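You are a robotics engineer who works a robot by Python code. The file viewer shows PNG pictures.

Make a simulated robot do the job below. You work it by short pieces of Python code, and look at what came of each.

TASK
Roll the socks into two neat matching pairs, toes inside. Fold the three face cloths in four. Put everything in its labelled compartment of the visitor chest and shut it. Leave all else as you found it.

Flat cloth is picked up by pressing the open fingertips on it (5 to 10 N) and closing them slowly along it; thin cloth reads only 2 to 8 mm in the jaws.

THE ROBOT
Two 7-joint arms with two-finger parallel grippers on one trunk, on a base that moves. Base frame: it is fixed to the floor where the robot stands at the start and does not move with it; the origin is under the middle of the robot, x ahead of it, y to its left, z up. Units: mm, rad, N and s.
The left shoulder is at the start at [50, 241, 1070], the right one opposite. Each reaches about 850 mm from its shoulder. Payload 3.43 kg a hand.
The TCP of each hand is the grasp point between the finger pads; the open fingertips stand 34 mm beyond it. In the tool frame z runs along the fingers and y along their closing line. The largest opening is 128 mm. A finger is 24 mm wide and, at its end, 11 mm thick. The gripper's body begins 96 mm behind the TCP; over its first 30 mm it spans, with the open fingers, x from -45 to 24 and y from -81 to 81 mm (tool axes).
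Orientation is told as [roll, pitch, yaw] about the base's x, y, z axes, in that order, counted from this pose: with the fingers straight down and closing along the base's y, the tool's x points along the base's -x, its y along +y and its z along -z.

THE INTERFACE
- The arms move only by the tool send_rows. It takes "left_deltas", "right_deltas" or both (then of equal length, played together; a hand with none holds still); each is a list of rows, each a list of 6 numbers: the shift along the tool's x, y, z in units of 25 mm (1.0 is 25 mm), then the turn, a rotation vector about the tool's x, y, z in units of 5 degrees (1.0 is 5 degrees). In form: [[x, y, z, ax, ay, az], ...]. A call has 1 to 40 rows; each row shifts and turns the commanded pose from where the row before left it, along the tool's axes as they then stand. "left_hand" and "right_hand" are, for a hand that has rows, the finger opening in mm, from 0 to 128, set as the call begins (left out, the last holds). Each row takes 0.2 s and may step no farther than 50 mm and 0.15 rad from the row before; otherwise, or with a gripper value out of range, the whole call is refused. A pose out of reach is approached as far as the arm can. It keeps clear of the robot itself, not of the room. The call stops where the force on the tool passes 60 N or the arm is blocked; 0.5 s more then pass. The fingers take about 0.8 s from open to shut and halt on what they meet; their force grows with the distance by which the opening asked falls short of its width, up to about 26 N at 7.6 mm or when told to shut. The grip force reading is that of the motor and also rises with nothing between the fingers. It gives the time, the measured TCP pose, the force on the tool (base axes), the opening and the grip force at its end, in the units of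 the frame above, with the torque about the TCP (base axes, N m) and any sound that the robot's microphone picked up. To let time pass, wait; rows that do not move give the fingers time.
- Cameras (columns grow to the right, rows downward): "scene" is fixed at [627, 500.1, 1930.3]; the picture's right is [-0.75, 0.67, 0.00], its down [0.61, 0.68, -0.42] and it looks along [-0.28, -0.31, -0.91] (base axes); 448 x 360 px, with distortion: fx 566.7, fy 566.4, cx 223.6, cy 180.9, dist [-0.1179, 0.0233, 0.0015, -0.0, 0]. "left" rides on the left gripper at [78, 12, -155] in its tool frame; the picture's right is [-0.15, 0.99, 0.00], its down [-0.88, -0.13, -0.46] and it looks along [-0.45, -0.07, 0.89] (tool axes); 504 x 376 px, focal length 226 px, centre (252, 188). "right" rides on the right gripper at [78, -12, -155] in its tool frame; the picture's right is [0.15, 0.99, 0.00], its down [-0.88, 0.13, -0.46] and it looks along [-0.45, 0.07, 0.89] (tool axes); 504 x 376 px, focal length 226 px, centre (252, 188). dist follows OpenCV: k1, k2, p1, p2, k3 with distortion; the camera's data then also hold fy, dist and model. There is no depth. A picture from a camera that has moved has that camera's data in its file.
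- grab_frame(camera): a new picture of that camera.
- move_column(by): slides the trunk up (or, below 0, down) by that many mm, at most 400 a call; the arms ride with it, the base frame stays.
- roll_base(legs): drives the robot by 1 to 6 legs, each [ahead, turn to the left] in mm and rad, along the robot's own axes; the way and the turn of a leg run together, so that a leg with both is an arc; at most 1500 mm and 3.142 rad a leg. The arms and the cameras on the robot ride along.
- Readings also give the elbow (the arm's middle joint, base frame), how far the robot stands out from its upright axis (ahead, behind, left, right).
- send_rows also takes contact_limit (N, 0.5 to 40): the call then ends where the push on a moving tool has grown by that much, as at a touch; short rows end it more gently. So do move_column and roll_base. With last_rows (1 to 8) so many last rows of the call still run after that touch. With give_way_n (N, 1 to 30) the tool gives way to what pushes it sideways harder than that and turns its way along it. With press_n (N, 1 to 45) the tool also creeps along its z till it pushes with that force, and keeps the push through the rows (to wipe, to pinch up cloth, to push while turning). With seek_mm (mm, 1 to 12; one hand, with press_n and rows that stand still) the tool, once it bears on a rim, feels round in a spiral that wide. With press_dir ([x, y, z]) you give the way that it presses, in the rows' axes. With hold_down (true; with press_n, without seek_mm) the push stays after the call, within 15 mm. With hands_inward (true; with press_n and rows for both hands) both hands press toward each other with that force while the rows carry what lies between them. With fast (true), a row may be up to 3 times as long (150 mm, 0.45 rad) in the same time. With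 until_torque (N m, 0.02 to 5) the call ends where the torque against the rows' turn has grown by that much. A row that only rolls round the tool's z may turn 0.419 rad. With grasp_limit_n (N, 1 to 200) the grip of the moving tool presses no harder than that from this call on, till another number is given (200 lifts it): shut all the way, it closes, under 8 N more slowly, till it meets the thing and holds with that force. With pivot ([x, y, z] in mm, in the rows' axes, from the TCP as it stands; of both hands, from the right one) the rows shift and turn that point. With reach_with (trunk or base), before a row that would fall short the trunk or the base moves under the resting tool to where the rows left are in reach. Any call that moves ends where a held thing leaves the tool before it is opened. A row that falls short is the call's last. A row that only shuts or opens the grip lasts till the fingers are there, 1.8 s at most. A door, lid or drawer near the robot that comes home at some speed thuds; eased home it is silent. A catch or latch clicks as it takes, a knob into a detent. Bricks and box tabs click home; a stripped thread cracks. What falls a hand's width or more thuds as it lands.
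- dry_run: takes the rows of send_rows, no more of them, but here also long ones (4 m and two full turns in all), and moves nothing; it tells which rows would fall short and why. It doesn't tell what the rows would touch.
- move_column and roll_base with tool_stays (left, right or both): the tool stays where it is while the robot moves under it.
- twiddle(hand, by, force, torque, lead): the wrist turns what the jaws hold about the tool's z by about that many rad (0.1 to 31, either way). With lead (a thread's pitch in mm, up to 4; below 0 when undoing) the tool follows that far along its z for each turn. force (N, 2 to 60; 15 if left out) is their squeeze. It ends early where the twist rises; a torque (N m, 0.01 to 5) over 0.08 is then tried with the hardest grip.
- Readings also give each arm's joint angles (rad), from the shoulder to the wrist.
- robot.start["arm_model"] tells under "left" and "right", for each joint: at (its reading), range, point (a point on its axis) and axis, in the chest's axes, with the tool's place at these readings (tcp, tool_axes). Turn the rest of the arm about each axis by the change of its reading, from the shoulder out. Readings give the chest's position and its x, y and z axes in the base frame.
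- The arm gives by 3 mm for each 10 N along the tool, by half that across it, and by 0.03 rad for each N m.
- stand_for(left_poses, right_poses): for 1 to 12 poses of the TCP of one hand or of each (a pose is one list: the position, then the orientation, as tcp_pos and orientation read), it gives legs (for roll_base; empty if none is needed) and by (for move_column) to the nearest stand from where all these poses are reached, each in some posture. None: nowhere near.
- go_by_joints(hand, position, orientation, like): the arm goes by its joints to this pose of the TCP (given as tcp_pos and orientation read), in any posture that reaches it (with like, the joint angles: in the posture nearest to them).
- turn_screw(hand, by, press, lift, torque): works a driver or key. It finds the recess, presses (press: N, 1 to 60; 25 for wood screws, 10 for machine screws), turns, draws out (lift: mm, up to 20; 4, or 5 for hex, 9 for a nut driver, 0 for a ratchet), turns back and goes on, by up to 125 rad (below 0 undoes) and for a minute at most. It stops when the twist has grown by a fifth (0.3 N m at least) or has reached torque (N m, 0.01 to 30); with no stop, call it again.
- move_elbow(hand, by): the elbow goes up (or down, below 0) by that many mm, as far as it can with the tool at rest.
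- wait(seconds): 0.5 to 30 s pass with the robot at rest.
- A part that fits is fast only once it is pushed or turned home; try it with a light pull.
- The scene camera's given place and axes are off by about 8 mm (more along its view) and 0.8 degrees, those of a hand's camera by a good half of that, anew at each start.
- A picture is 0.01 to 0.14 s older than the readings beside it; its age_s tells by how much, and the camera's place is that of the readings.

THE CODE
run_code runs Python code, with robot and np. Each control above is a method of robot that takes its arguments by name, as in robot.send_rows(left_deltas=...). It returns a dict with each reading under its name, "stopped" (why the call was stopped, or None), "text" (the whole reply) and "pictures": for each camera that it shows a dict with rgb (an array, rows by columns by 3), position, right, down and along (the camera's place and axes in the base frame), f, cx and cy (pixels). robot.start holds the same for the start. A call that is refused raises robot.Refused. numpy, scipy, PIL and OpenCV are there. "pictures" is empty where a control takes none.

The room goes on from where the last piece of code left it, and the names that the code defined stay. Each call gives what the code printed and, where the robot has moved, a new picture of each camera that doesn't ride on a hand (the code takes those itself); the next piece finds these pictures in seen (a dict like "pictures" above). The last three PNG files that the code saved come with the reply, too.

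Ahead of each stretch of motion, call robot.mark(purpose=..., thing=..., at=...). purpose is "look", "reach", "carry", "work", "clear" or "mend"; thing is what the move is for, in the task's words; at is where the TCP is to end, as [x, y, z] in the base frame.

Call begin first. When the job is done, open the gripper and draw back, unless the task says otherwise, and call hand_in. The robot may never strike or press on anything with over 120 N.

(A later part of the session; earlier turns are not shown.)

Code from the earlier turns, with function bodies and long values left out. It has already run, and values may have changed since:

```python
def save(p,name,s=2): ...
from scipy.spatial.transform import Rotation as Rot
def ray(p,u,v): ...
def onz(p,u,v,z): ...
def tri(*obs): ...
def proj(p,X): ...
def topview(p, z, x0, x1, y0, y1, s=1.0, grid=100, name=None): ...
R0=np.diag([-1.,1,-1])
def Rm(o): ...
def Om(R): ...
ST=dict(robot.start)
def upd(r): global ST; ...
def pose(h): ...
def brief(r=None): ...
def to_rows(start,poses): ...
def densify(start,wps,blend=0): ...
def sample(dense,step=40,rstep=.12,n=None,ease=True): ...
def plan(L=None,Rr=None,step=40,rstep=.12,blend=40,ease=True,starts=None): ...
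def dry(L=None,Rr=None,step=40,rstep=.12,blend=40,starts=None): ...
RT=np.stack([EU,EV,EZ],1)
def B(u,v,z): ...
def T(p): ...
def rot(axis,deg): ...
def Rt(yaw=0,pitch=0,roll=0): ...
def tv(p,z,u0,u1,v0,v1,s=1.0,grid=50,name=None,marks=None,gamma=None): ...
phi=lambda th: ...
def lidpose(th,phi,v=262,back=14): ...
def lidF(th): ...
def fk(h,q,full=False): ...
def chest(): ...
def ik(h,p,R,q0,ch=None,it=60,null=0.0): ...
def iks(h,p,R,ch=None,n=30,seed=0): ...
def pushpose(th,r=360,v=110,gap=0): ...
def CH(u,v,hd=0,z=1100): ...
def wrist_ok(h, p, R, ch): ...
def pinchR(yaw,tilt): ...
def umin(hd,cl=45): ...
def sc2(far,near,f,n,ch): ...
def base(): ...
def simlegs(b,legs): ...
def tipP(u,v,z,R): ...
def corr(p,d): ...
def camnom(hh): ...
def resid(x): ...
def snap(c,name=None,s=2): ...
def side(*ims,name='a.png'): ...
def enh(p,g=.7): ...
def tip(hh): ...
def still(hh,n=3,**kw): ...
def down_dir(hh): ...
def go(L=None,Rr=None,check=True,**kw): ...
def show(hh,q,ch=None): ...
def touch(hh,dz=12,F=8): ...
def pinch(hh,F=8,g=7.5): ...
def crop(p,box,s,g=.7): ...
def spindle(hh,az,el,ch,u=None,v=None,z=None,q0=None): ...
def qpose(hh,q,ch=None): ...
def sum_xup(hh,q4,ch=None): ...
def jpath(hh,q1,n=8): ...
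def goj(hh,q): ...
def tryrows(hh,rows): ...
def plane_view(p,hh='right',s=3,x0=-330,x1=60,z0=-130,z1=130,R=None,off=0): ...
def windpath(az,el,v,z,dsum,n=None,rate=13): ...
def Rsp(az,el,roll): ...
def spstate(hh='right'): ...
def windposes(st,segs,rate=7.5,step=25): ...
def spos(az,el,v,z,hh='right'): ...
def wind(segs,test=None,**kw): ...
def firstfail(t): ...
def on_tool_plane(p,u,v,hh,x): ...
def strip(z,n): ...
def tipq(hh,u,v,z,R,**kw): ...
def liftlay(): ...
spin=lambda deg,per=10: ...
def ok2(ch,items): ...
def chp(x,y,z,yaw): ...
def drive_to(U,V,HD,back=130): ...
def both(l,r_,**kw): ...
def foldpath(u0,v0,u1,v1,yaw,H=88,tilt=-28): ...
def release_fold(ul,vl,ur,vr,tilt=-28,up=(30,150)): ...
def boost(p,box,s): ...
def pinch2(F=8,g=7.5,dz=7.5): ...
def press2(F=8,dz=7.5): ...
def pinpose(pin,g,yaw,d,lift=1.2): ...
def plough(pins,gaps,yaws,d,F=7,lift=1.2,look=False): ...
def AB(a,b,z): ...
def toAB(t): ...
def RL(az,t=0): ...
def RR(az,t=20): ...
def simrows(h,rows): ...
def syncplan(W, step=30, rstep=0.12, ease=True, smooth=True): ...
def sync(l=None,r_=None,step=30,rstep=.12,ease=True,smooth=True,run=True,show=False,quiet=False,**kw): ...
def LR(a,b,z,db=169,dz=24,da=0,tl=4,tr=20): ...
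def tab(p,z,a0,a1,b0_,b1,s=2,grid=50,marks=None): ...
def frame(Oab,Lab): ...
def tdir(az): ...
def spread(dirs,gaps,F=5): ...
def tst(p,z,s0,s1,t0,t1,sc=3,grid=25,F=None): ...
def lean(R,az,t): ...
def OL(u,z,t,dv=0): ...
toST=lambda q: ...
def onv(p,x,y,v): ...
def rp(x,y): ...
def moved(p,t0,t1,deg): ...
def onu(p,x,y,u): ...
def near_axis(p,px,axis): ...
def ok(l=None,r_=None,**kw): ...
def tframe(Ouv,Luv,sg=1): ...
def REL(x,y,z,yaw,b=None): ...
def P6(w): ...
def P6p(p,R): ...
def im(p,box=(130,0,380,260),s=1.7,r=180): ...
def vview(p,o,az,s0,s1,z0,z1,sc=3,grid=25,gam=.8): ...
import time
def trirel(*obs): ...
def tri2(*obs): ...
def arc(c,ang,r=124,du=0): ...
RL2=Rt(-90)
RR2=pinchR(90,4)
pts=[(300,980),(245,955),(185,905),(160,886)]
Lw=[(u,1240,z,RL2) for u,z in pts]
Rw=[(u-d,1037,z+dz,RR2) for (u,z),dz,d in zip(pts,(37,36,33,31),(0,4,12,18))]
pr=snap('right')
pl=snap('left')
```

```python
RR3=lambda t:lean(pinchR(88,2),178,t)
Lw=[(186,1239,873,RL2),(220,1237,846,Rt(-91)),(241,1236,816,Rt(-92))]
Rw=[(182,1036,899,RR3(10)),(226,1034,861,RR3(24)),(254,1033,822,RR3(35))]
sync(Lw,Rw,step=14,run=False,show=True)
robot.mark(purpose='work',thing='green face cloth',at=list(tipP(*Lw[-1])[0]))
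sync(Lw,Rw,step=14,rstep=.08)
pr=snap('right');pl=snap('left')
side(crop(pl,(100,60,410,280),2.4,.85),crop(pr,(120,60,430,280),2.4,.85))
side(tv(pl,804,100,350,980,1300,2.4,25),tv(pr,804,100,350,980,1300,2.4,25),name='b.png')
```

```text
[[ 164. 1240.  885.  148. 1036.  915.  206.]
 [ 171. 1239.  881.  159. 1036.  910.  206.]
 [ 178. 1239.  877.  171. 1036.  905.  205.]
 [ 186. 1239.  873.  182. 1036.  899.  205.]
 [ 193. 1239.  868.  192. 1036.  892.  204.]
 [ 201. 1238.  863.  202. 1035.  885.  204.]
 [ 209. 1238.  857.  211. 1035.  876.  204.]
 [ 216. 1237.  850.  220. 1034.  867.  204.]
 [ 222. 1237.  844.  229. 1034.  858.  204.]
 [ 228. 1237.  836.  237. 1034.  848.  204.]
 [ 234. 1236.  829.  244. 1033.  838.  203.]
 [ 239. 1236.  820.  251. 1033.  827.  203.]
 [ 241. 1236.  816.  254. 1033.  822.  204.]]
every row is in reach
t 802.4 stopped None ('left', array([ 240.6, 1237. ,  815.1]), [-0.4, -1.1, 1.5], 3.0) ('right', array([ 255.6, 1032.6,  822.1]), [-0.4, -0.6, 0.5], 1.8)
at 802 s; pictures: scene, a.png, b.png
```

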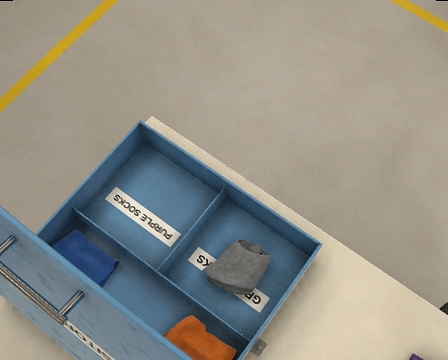

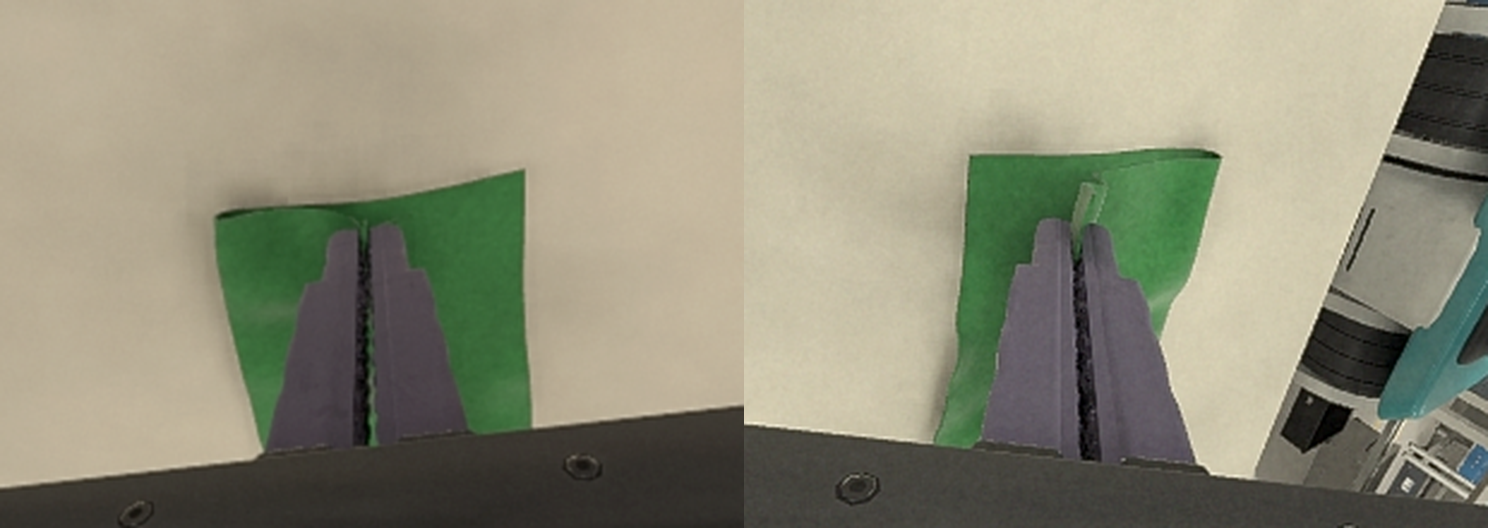

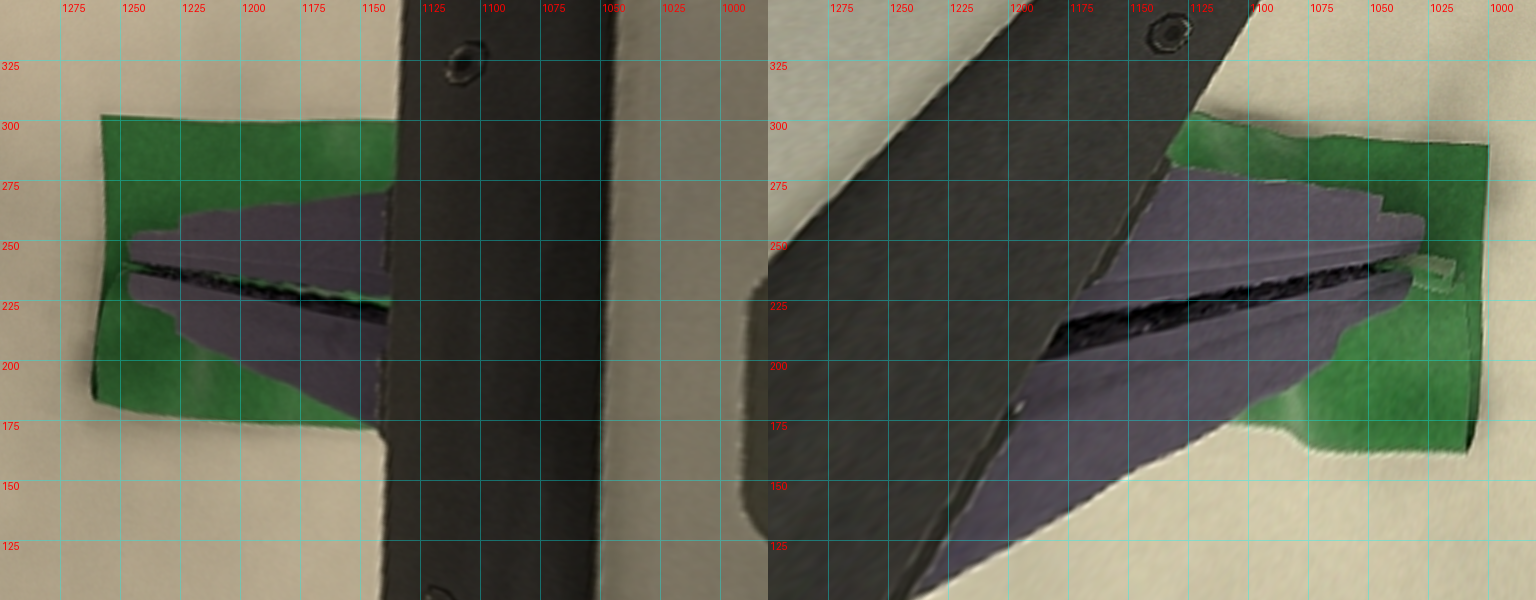

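```python
RL3=Rt(-92)
sync([(246,1237,808,RL3)],[(259,1032,817,RR3(35))],step=7,quiet=True)
robot.mark(purpose='clear',thing='green face cloth',at=list(tipP(250,1150,880,Rt(-10))[0]))
sync([(262,1237,808,RL3)],[(259,1032,817,RR3(35))],step=5,quiet=True,left_hand=42,right_hand=18)
pr=snap('right');pl=snap('left')
side(crop(pl,(130,90,380,250),3,.85),crop(pr,(170,90,380,250),3,.85),name='b.png')
f_=RT.T@RR3(35)[:,2];tr=tip('right')
Lw=[(266,1237,840,RL3),(258,1228,880,Rt(-75))];Rw=[(*(tr-f_*42),RR3(35)),(268,1020,890,RR3(12))]
sync(Lw,Rw,step=22,rstep=.12,right_hand=24)
pr=snap('right');pl=snap('left')
side(crop(pl,(130,60,380,260),3,.85),crop(pr,(140,60,390,260),3,.85))
```

```text
t 806.4 stopped None ('left', array([ 257.9, 1227.9,  880.4]), [1.0, 1.2, -0.9], 42.0) ('right', array([ 267.9, 1020.5,  890.5]), [-1.0, 0.4, 0.8], 24.0)
at 806 s; pictures: scene, b.png, a.png
```

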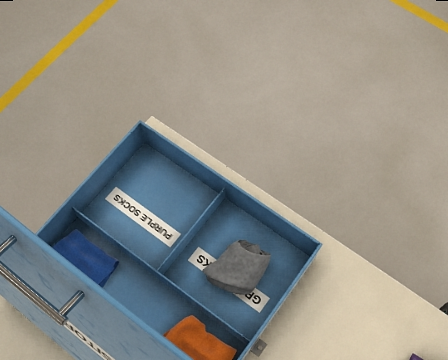

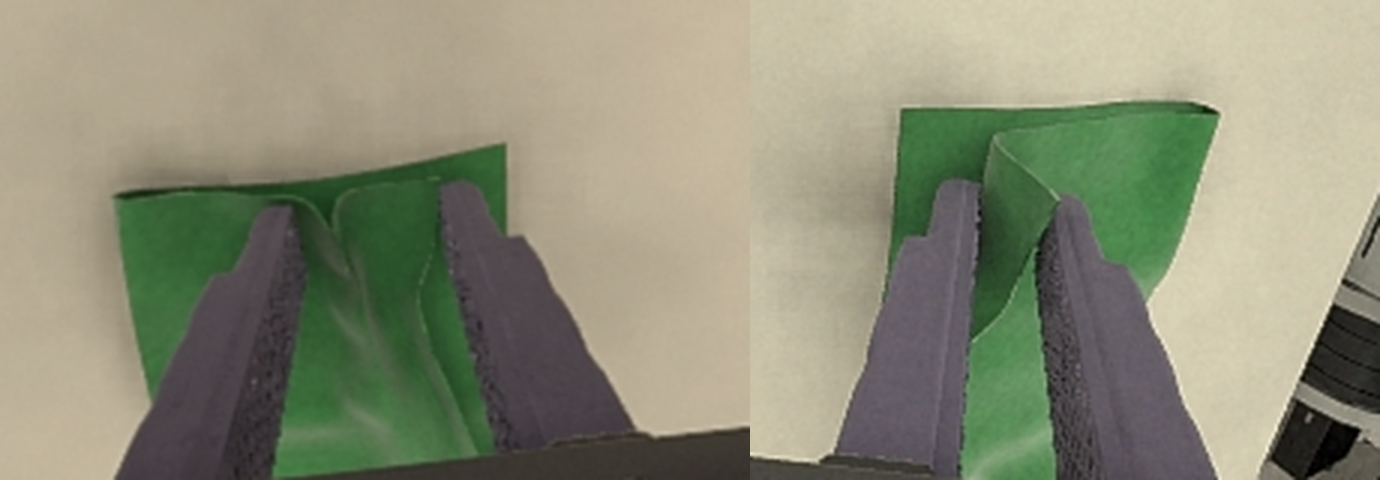

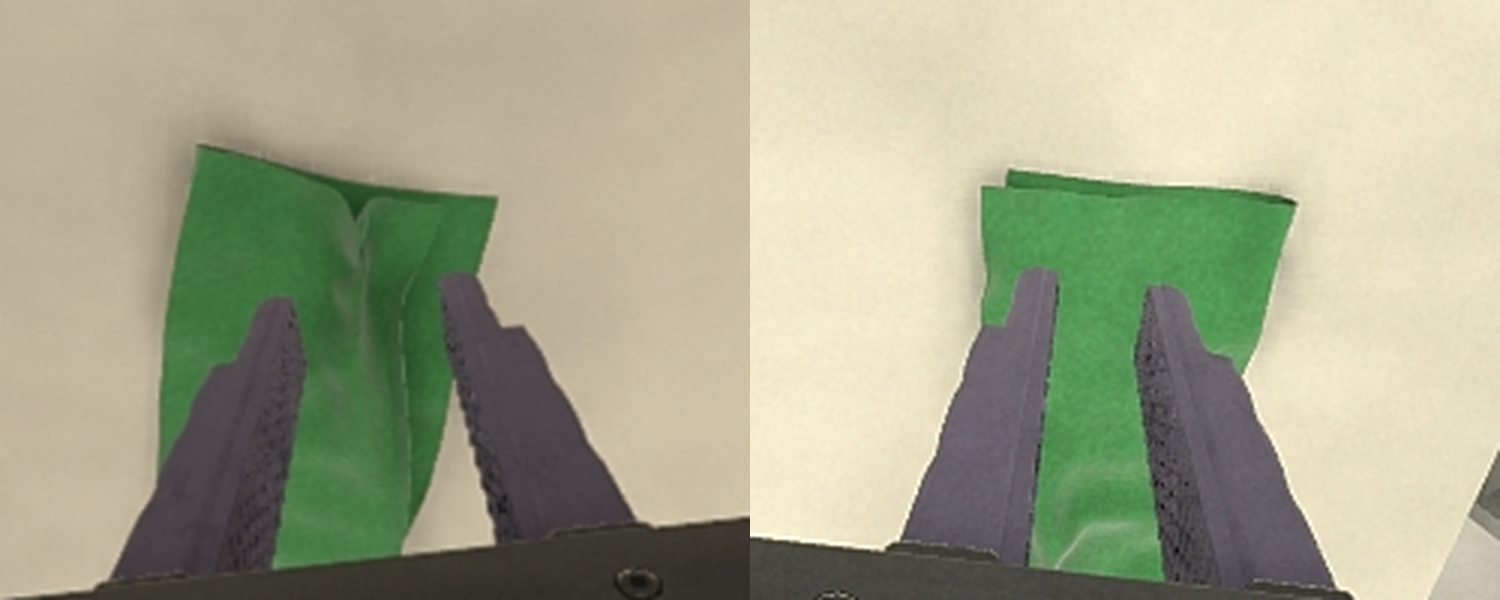

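```python
side(tv(enh(pl,.9),805,140,330,1120,1290,4.4,10),tv(enh(pr,.9),805,140,330,980,1150,4.4,10))
```

```text
at 806 s; pictures: a.png
```

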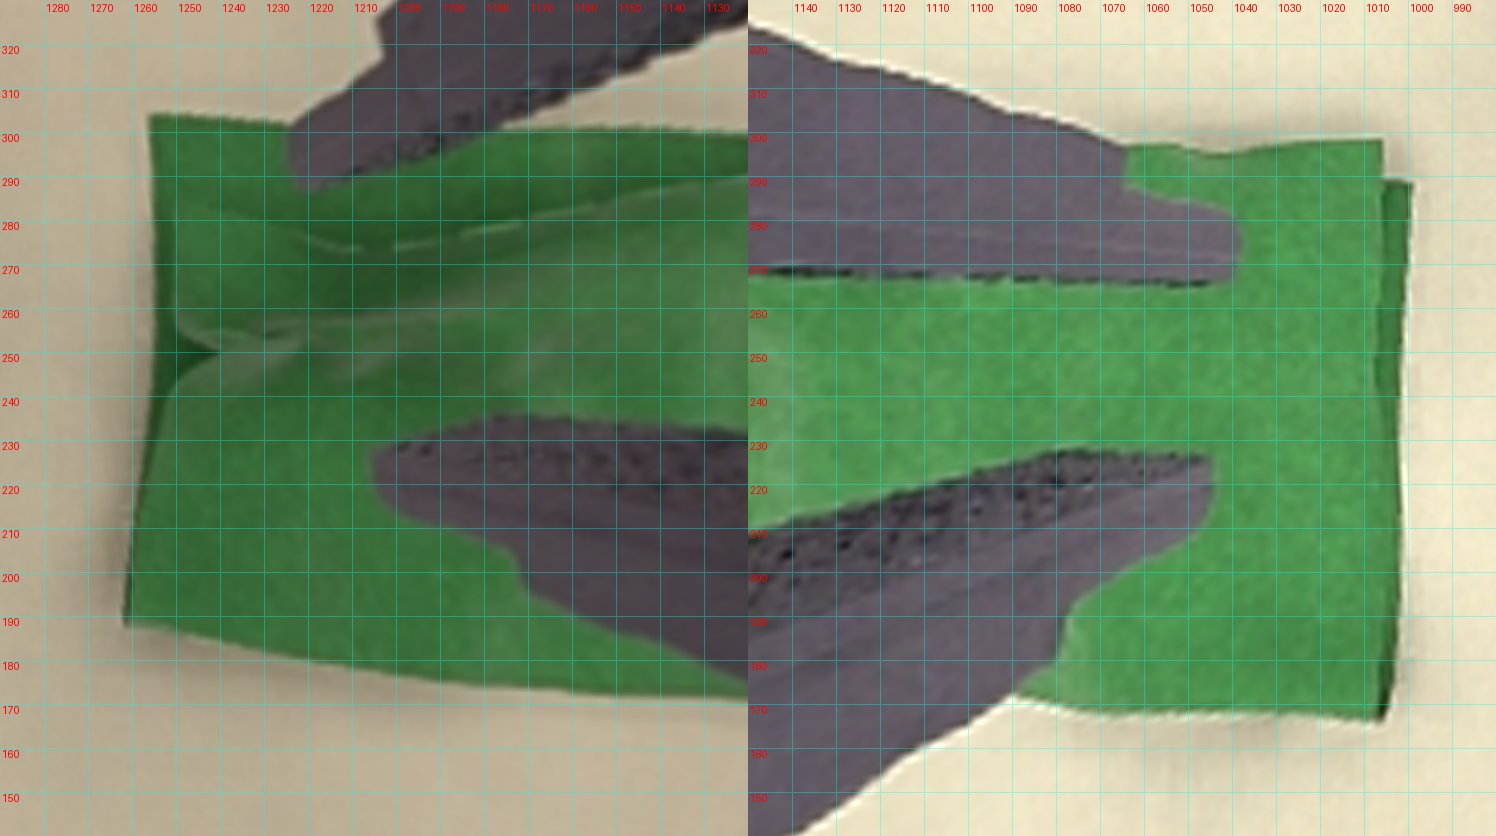

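```python
robot.mark(purpose='work',thing='green face cloth',at=list(tipP(266,1228,804,Rt(-90))[0]))
sync([(254,1228,845,Rt(-87)),(253,1228,812,Rt(-90))],[(255,985,895,pinchR(88,18)),(235,935,895,pinchR(85,42))],step=22,left_hand=22,right_hand=100)
touch('left',dz=8,F=6)
toST=lambda q:np.array(q)
spread({'left':0},[35,48],F=6)
pl=snap('left');side(crop(pl,(130,90,380,250),3,.85),tv(enh(pl,.9),805,140,330,1150,1290,3.4,10))
```

```text
t 808.4 stopped None ('left', array([ 252.6, 1228. ,  810.9]), [-0.3, 0.1, 2.6], 21.9) ('right', array([236.2, 934.8, 895.5]), [-0.6, 0.4, 0.4], 99.6)
touch left [ 252.19 1227.81  802.9 ] [0.2, 0.1, 4.4]
810.8 None [(array([ 258.7, 1228.1,  802.5]), 34.5, [-1.8, -0.3, 4.4])]
811.6 None [(array([ 266.1, 1228.2,  802.3]), 47.4, [-2.2, -0.5, 6.4])]
at 812 s; pictures: scene, a.png
```

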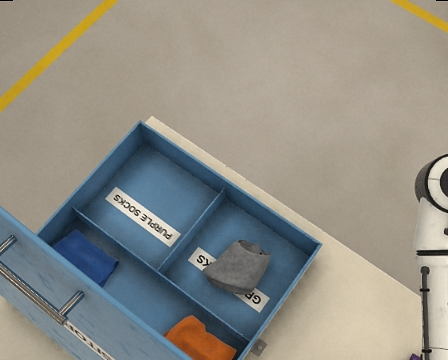

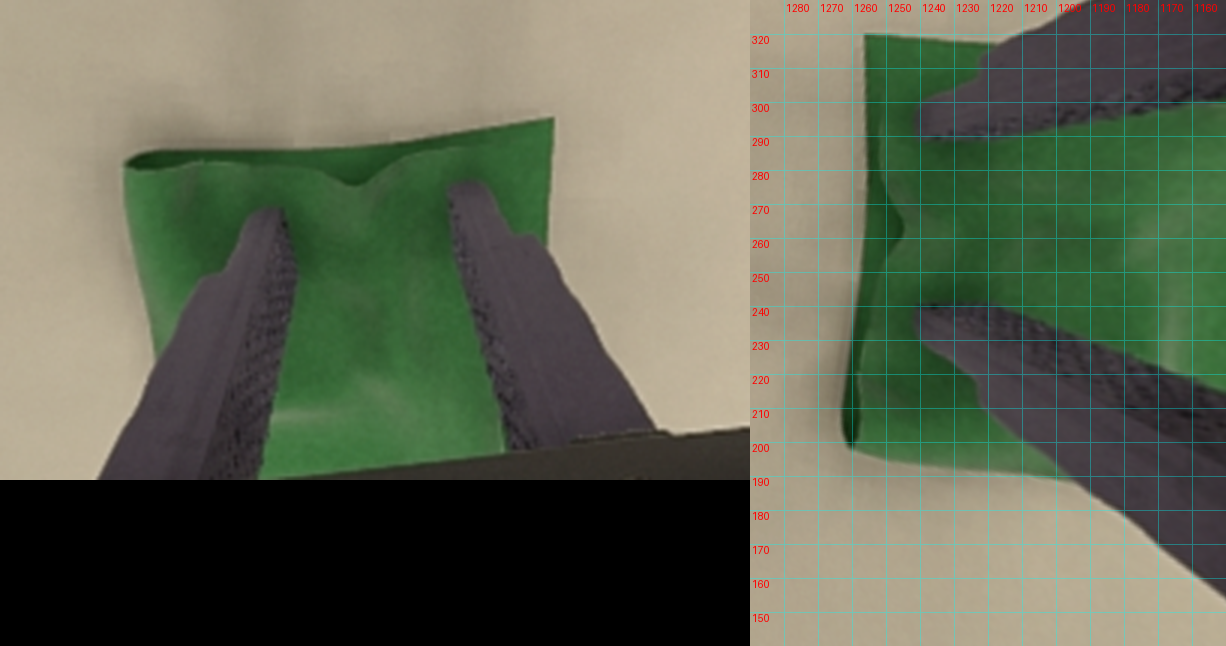

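```python
robot.mark(purpose='reach',thing='green face cloth',at=list(tipP(240,1130,803,Rt(-5))[0]))
sync([(266,1226,840,Rt(-88)),(255,1180,880,Rt(-45)),(243,1133,872,Rt(-5))],step=25,rstep=.135,left_hand=62)
pl=snap('left');pr=snap('right')
side(tv(enh(pl,.9),805,140,350,970,1290,3.4,10),name='b.png')
side(crop(pl,(90,60,420,260),2.4,.85),crop(pr,(150,130,400,290),3,.85))
```

```text
t 815.2 stopped None ('left', array([ 243.4, 1133.1,  870.6]), [0.2, 0.8, 0.9], 62.4)
at 815 s; pictures: scene, b.png, a.png
```

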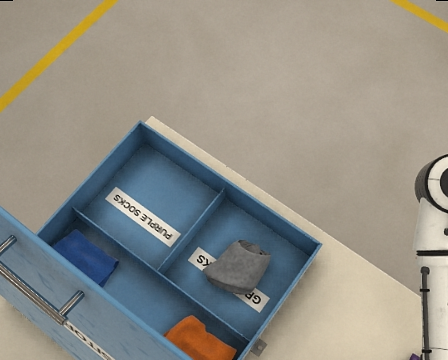

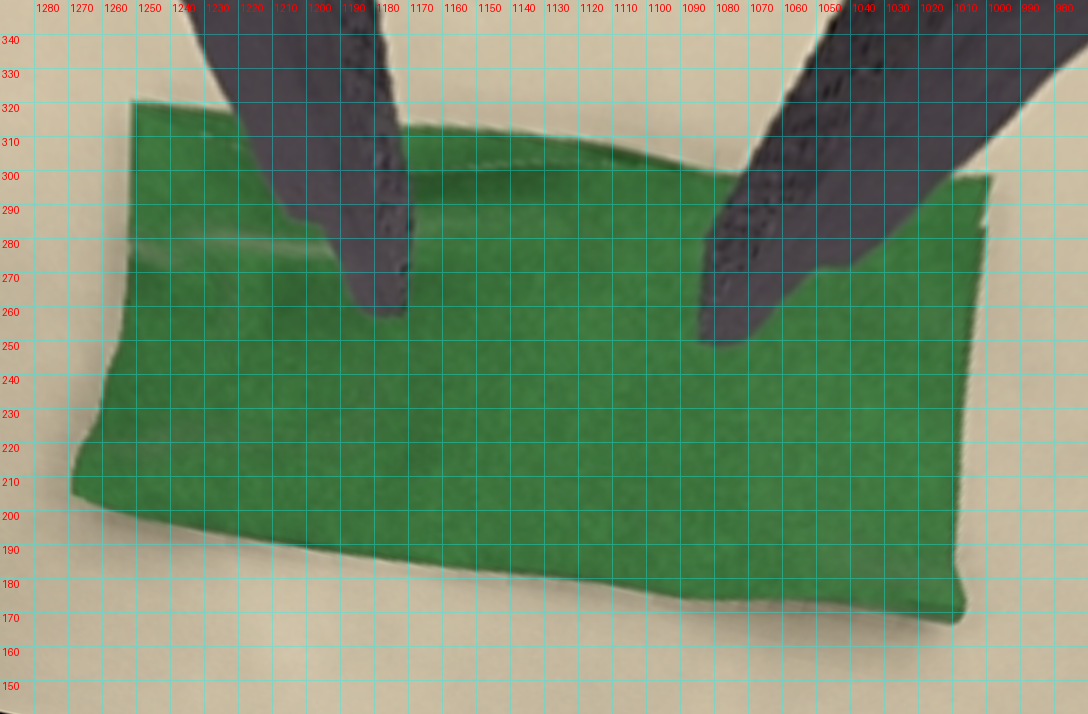

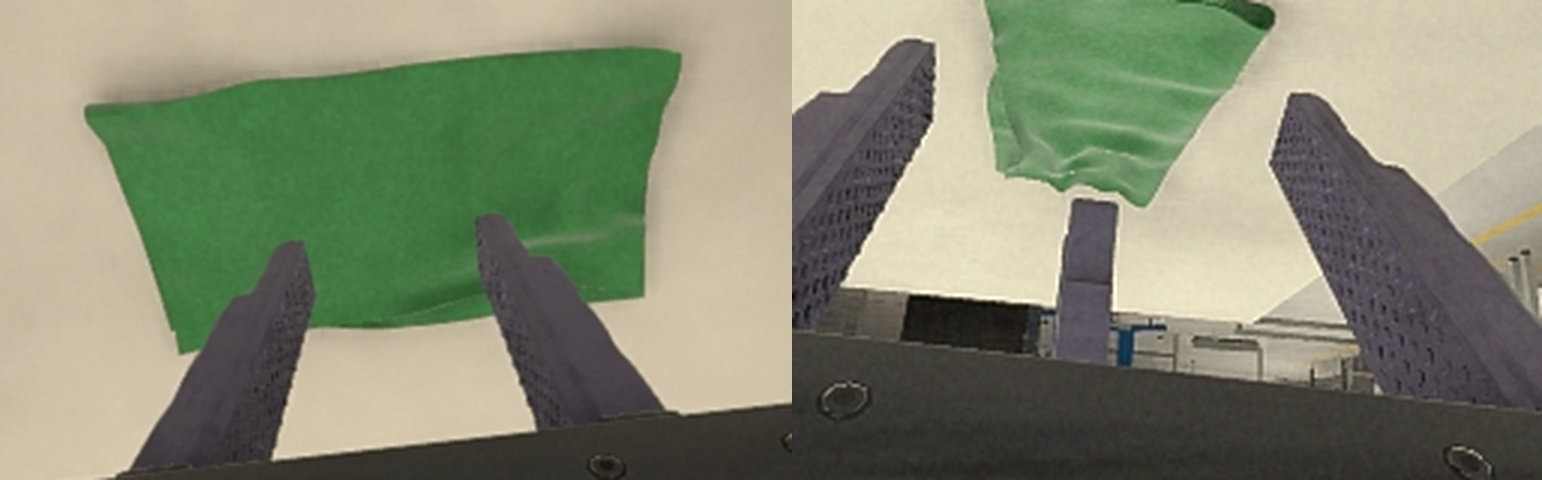

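```python
Rm=Rt(-6.5)
sync([(243.5,1131,840,Rm),(243.5,1131,811,Rm)],step=18,quiet=True)
touch('left',dz=8,F=9)
pl=snap('left');I0=crop(pl,(90,60,420,250),2.3,.85)
still('left',2,left_hand=44,press_n=9);still('left',2,left_hand=26,press_n=9);print(ST['left_finger_gap'],tip('left'))
pl=snap('left');pr=snap('right')
side(I0,crop(pl,(90,60,420,250),2.3,.85))
side(crop(pr,(190,100,380,230),5,.85),name='b.png')
```

```text
Traceback (most recent call last):
  File "code121", line 21, in sync
    W={h:w for h,w in(('left',l),('right',r_)) if w};a=syncplan(W,step,rstep,ease,smooth)
                                                       ~~~~~~~~^^^^^^^^^^^^^^^^^^^^^^^^^^
  File "code121", line 9, in syncplan
    PP[h]=np.array([tip(h)]+[x[:3] for x in w],float);RRs[h]=Rot.from_matrix([pose(h)[1]]+[x[3] for x in w])
                    ~~~^^^
  File "code30", line 4, in tip
    p,R=pose(hh);return T(p+R[:,2]*34)
        ~~~~^^^^
  File "code4", line 11, in pose
    def pose(h): return np.array(ST[h+'_tcp_pos'],float),Rm(ST[h+'_orientation'])
                                                         ~~^^^^^^^^^^^^^^^^^^^^^^
TypeError: 'numpy.ndarray' object is not callable
at 815 s; pictures: none, as the robot has not moved
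```

```python
def Rm(o): return Rot.from_euler('xyz',o).as_matrix()@R0
Rmid=Rt(-6.5)
sync([(243.5,1131,840,Rmid),(243.5,1131,811,Rmid)],step=18,quiet=True)
touch('left',dz=8,F=9)
pl=snap('left');I0=crop(pl,(90,60,420,250),2.3,.85)
still('left',2,left_hand=44,press_n=9);still('left',2,left_hand=26,press_n=9);print(ST['left_finger_gap'],tip('left'))
pl=snap('left');pr=snap('right')
side(I0,crop(pl,(90,60,420,250),2.3,.85))
side(crop(pr,(190,100,380,230),5,.85),name='b.png')
```

```text
touch left [ 243.18 1130.7   801.8 ] [-0.7, 1.0, 7.9]
25.2 [ 243.62 1129.94  801.7 ]
at 820 s; pictures: scene, a.png, b.png
```

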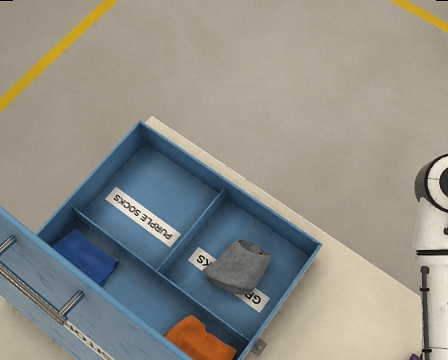

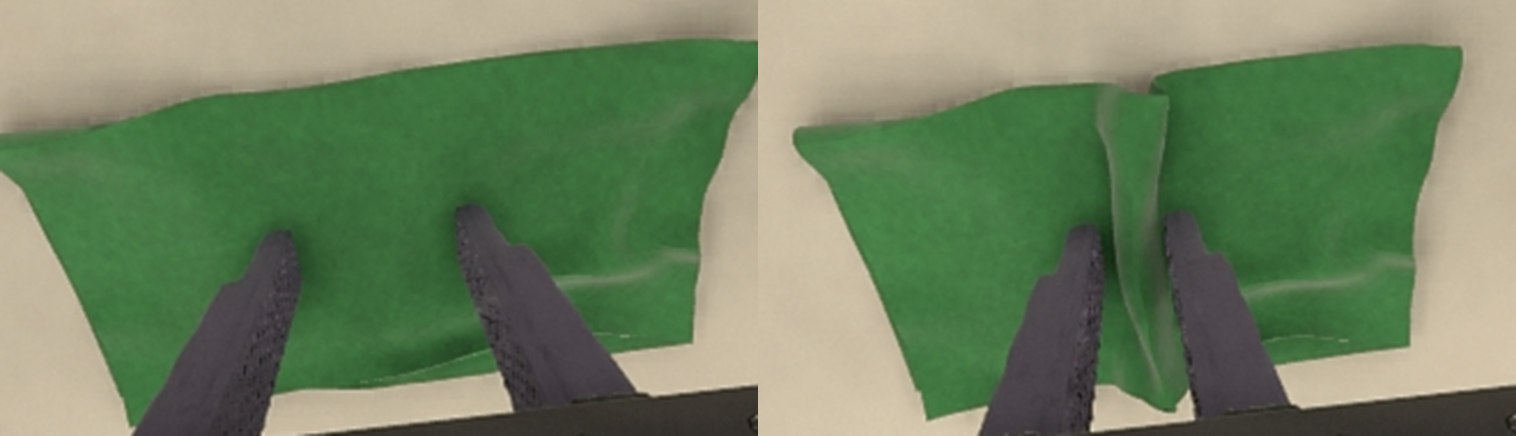

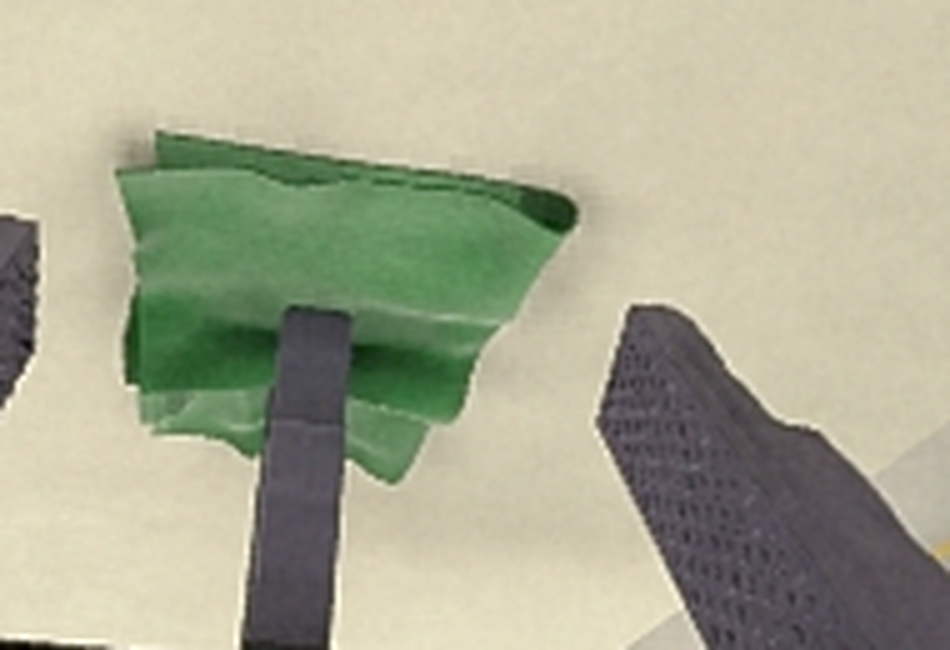

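```python
still('left',3,left_hand=0,press_n=7,grasp_limit_n=12);print(ST['left_finger_gap'],ST['left_gripper_force'],tip('left'))
pl=snap('left');pr=snap('right')
side(crop(pl,(140,80,380,230),3.4,.85),crop(pr,(200,115,320,220),5,.85))
```

```text
11.7 12.1 [ 243.62 1130.34  801.9 ]
at 822 s; pictures: scene, a.png
```

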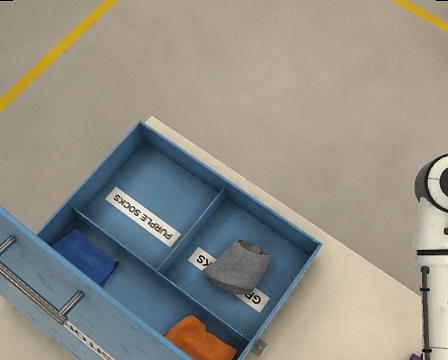

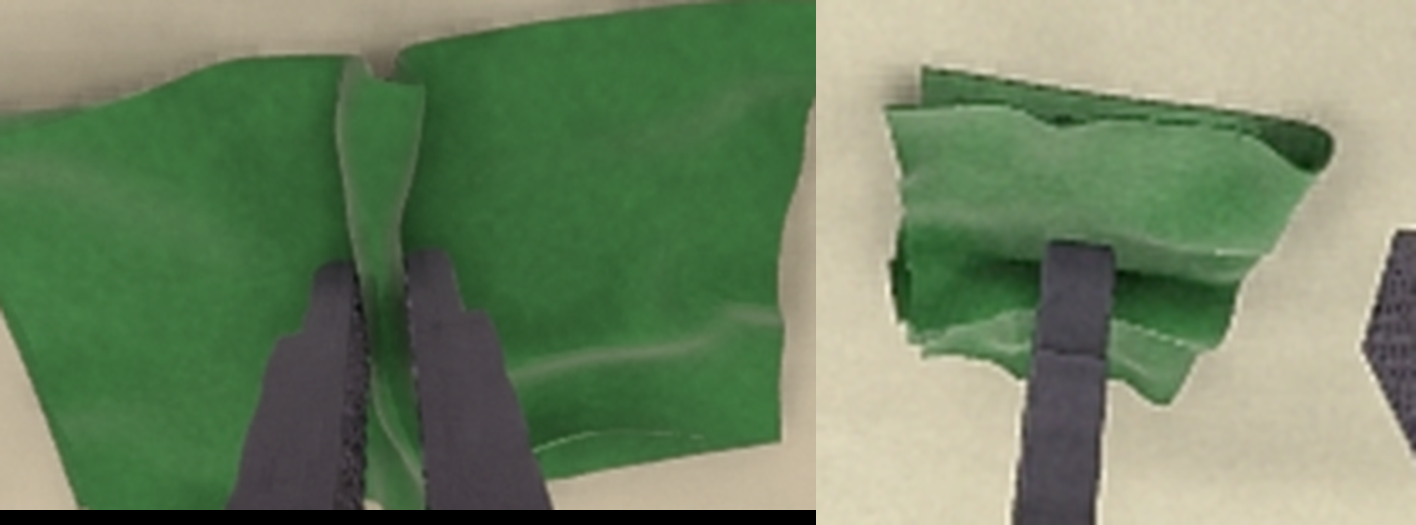

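```python
still('left',2,left_hand=26,press_n=7)
still('left',3,left_hand=0,press_n=5,grasp_limit_n=200);print(ST['left_finger_gap'],ST['left_gripper_force'],tip('left'))
pl=snap('left');pr=snap('right')
side(crop(pl,(140,80,380,230),3.4,.85),crop(pr,(200,115,320,220),5,.85))
```

```text
3.6 8.9 [ 243.69 1131.04  802.3 ]
at 825 s; pictures: scene, a.png
```

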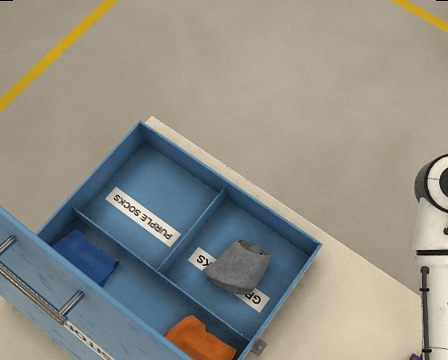

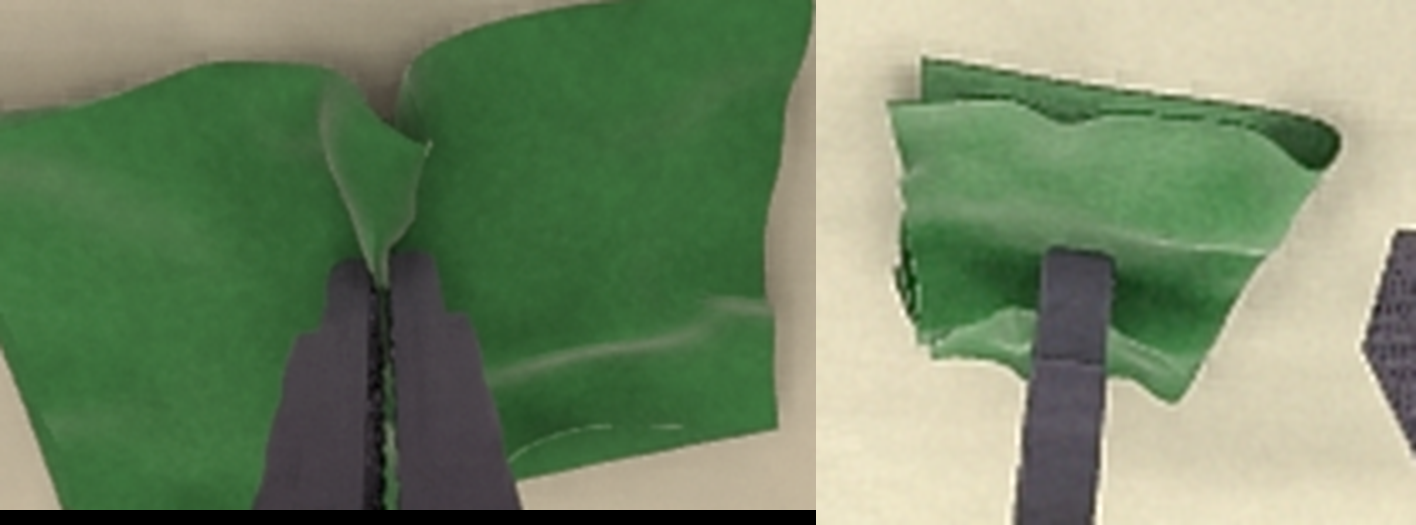

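```python
still('left',1,left_hand=0,grasp_limit_n=14);print(ST['left_finger_gap'],ST['left_gripper_force'])
robot.mark(purpose='work',thing='green face cloth',at=list(tipP(243,1131,930,Rmid)[0]))
sync([(243.5,1131,862,Rmid)],step=14)
pl=snap('left');pr=snap('right')
side(crop(pl,(140,60,380,230),3.4,.85),crop(pr,(200,115,330,245),5.5,.85).rotate(180))
```

```text
3.6 12.5
t 827.6 stopped None ('left', array([ 242.9, 1131.5,  861. ]), [0.4, 0.3, -0.4], 3.3)
at 828 s; pictures: scene, a.png
```

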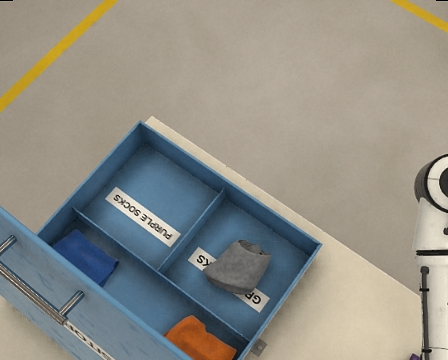

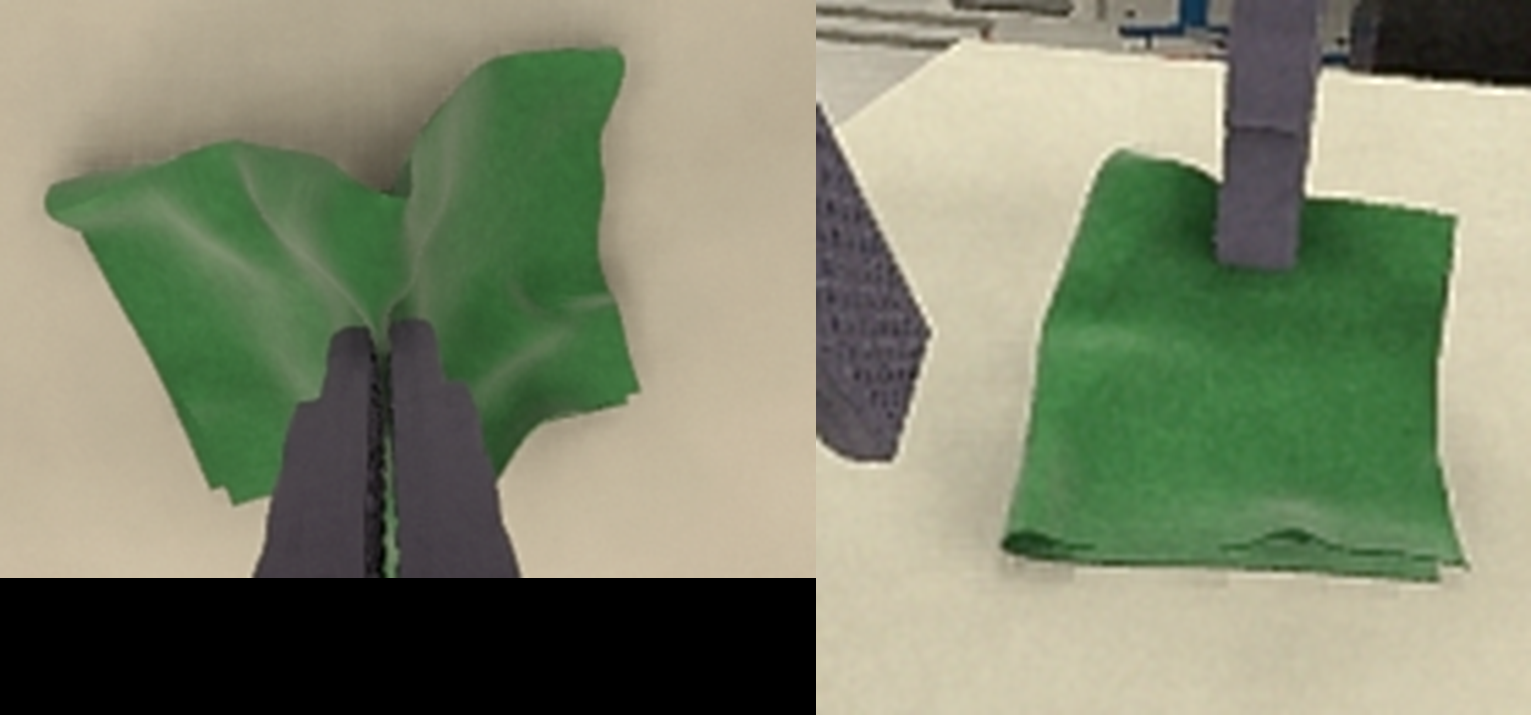

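```python
sync([(243.5,1131,925,Rmid)],step=16)
pl=snap('left');pr=snap('right');I1=vview(pr,tip('left'),0,-100,100,790,960,4,gam=.85)
time.sleep(3)
upd(robot.wait(seconds=1));print(ST['left_finger_gap'],ST['left_gripper_force'])
pl=snap('left');pr=snap('right')
side(I1,vview(pr,tip('left'),0,-100,100,790,960,4,gam=.85))
crop(pl,(180,60,330,220),5,.85).save('b.png')
```

```text
t 829.3 stopped None ('left', array([ 244. , 1131.4,  925.5]), [-0.3, 0.3, -0.1], 3.3)
3.3 12.3
at 831 s; pictures: scene, a.png, b.png
```

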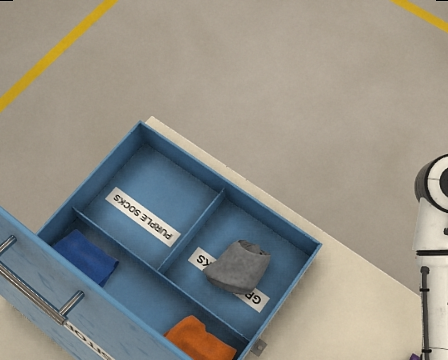

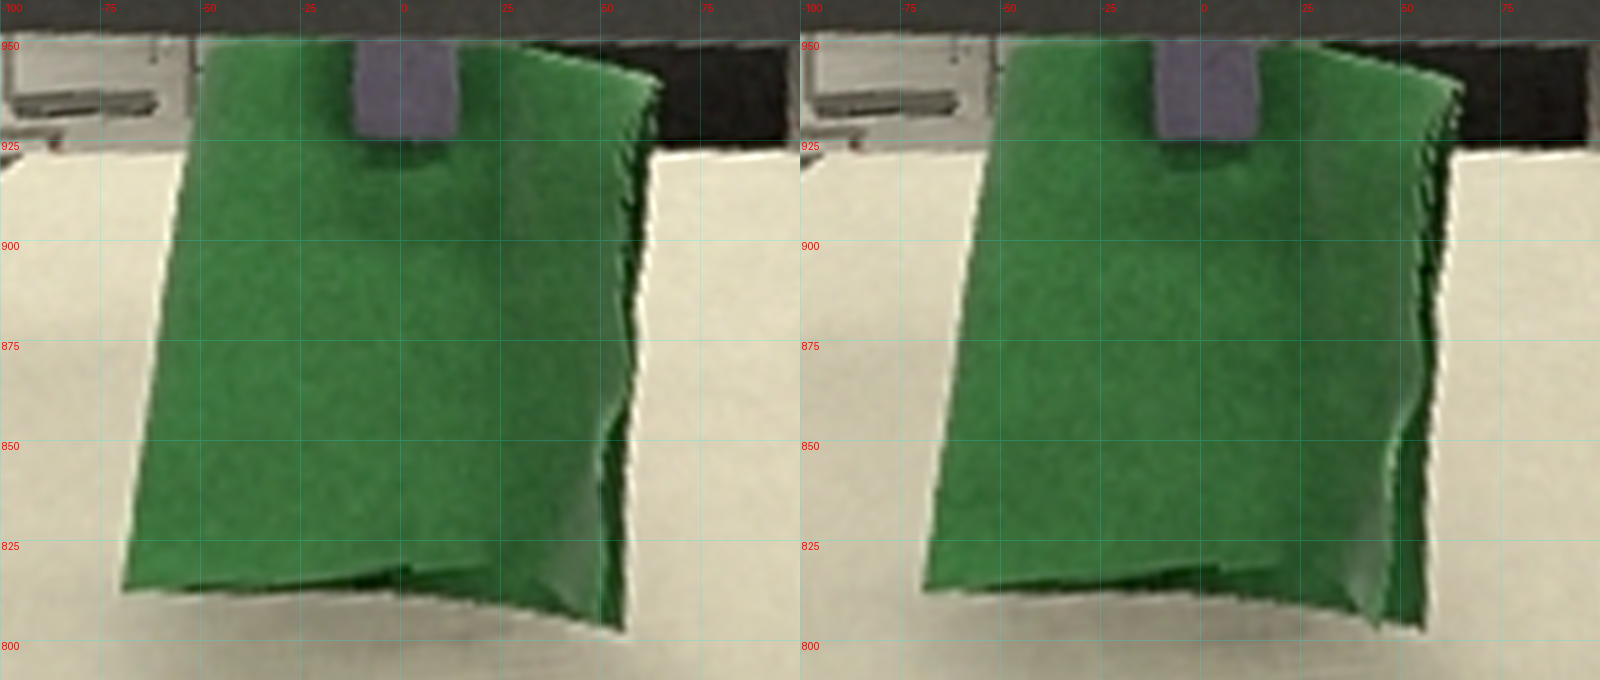

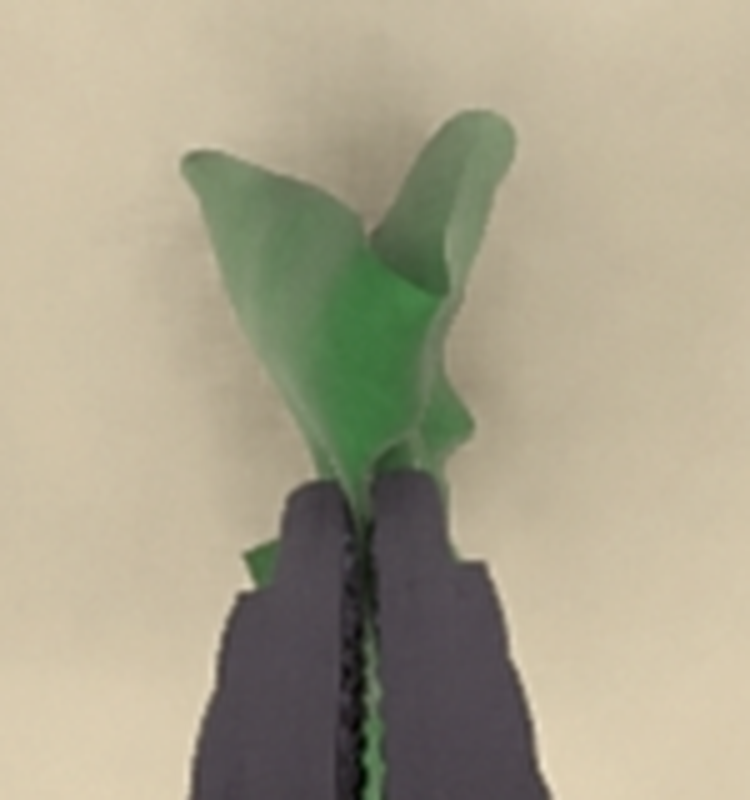

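```python
Rp2=Rt(8)
wl=REL(365,115,1050,-3)
robot.mark(purpose='reach',thing='purple socks',at=list(tipP(165,795,805,Rp2)[0]))
sync([(215,1170,1000,Rt(-5)),wl],[(195,850,915,pinchR(45,18)),(163,797,880,Rp2)],step=22,rstep=.13,right_hand=124)
pl=snap('left');pr=snap('right');print(ST['left_gripper_force'])
c=np.array([163,797]);d=np.array([np.cos(np.radians(98)),np.sin(np.radians(98))])
side(crop(pl,(180,60,330,220),3.8,.85),tv(pr,825,40,300,670,930,2.4,marks=[c,c+62*d,c-62*d]))
```

```text
t 834.5 stopped None ('left', array([ 168.9, 1238.8, 1048.5]), [0.8, 0.1, 0.3], 3.3) ('right', array([163.5, 796.9, 879.7]), [0.8, 0.7, 0.6], 124.5)
11.9
at 834 s; pictures: scene, a.png
```

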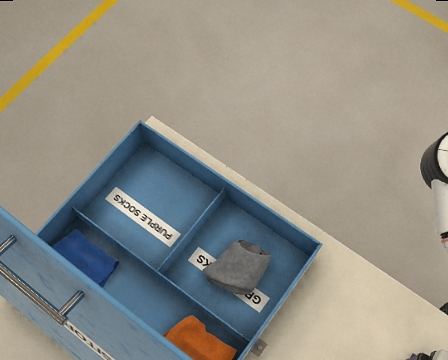

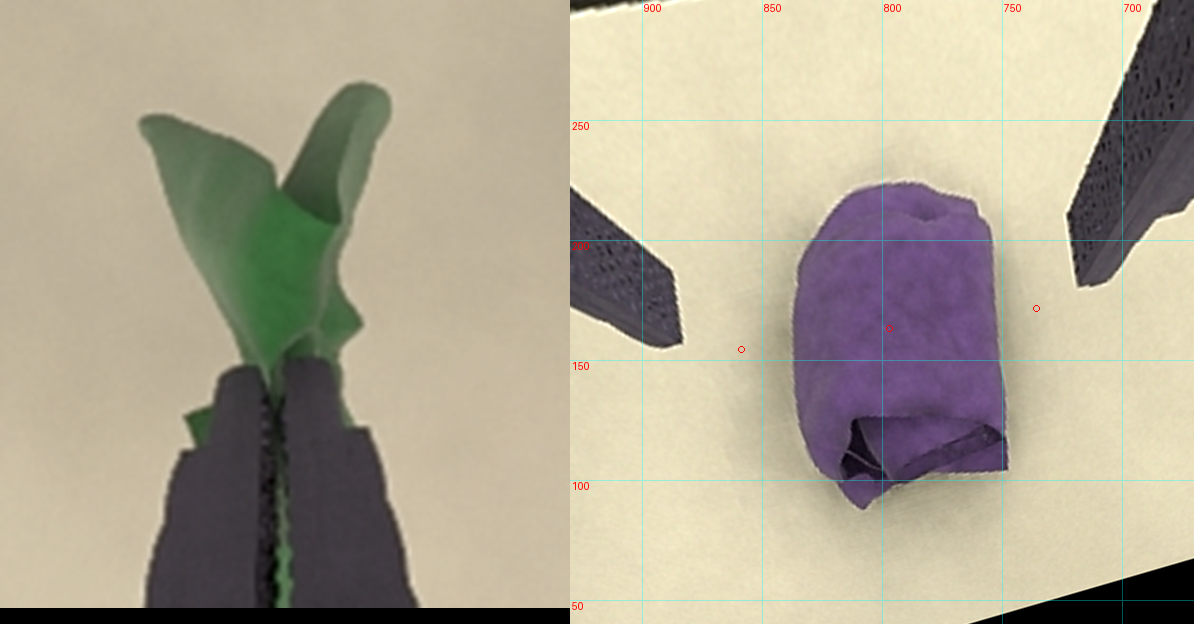

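```python
Rp2=Rt(3)
sync(r_=[(157,794,845,Rp2),(157,794,804,Rp2)],step=16,right_hand=116,contact_limit=8)
still('right',2,right_hand=60);still('right',2,right_hand=33);print(ST['right_finger_gap'],ST['right_gripper_force'])
pr=snap('right');side(crop(pr,(150,60,370,260),3.5,.85))
```

```text
t 838.7 stopped None ('right', array([156.8, 793.9, 803.7]), [-1.0, 0.1, 2.1], 115.5)
31.5 3.6
at 846 s; pictures: scene, a.png
```

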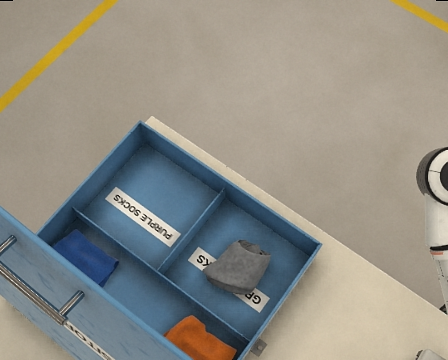

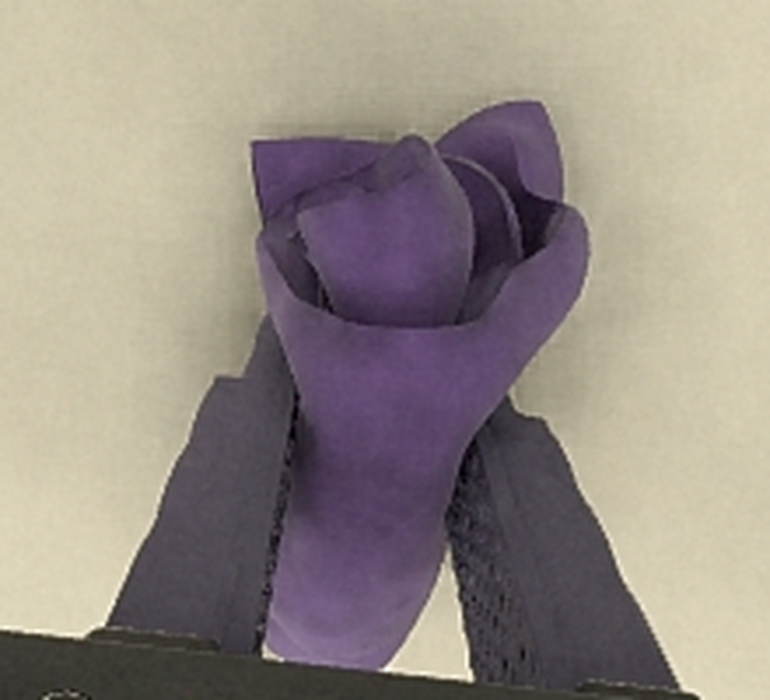

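```python
wr=REL(355,-140,1000,0)
robot.mark(purpose='carry',thing='green face cloth and purple socks',at=list(tipP(390,256,1000,Rt(0))[0]))
sync(r_=[(157,796,850,Rp2),(158,860,950,Rt(2)),wr],step=22,right_hand=28)
print(ST['right_gripper_force'],ST['left_gripper_force'],ST['left_finger_gap'])
pl=snap('left');pr=snap('right')
side(crop(pl,(180,60,330,220),4,.85),crop(pr,(150,60,370,260),3.2,.85))
legs=drive_to(-186,150,0,back=190)
```

```text
t 849.2 stopped None ('right', array([160.3, 983.6, 999.3]), [0.0, -1.2, 1.4], 29.1)
4.9 12.4 3.3
[[-190.0, -0.4], [0.0, -1.173362342662359], [815.9838244118755, 0.0], [303.86670520072096, 1.5707963267948966]] [[-379.45 1159.43  -22.77]
 [-379.45 1159.43  -90.  ]
 [-379.45  343.45  -90.  ]
 [-186.    150.     -0.  ]]
at 849 s; pictures: scene, a.png
```

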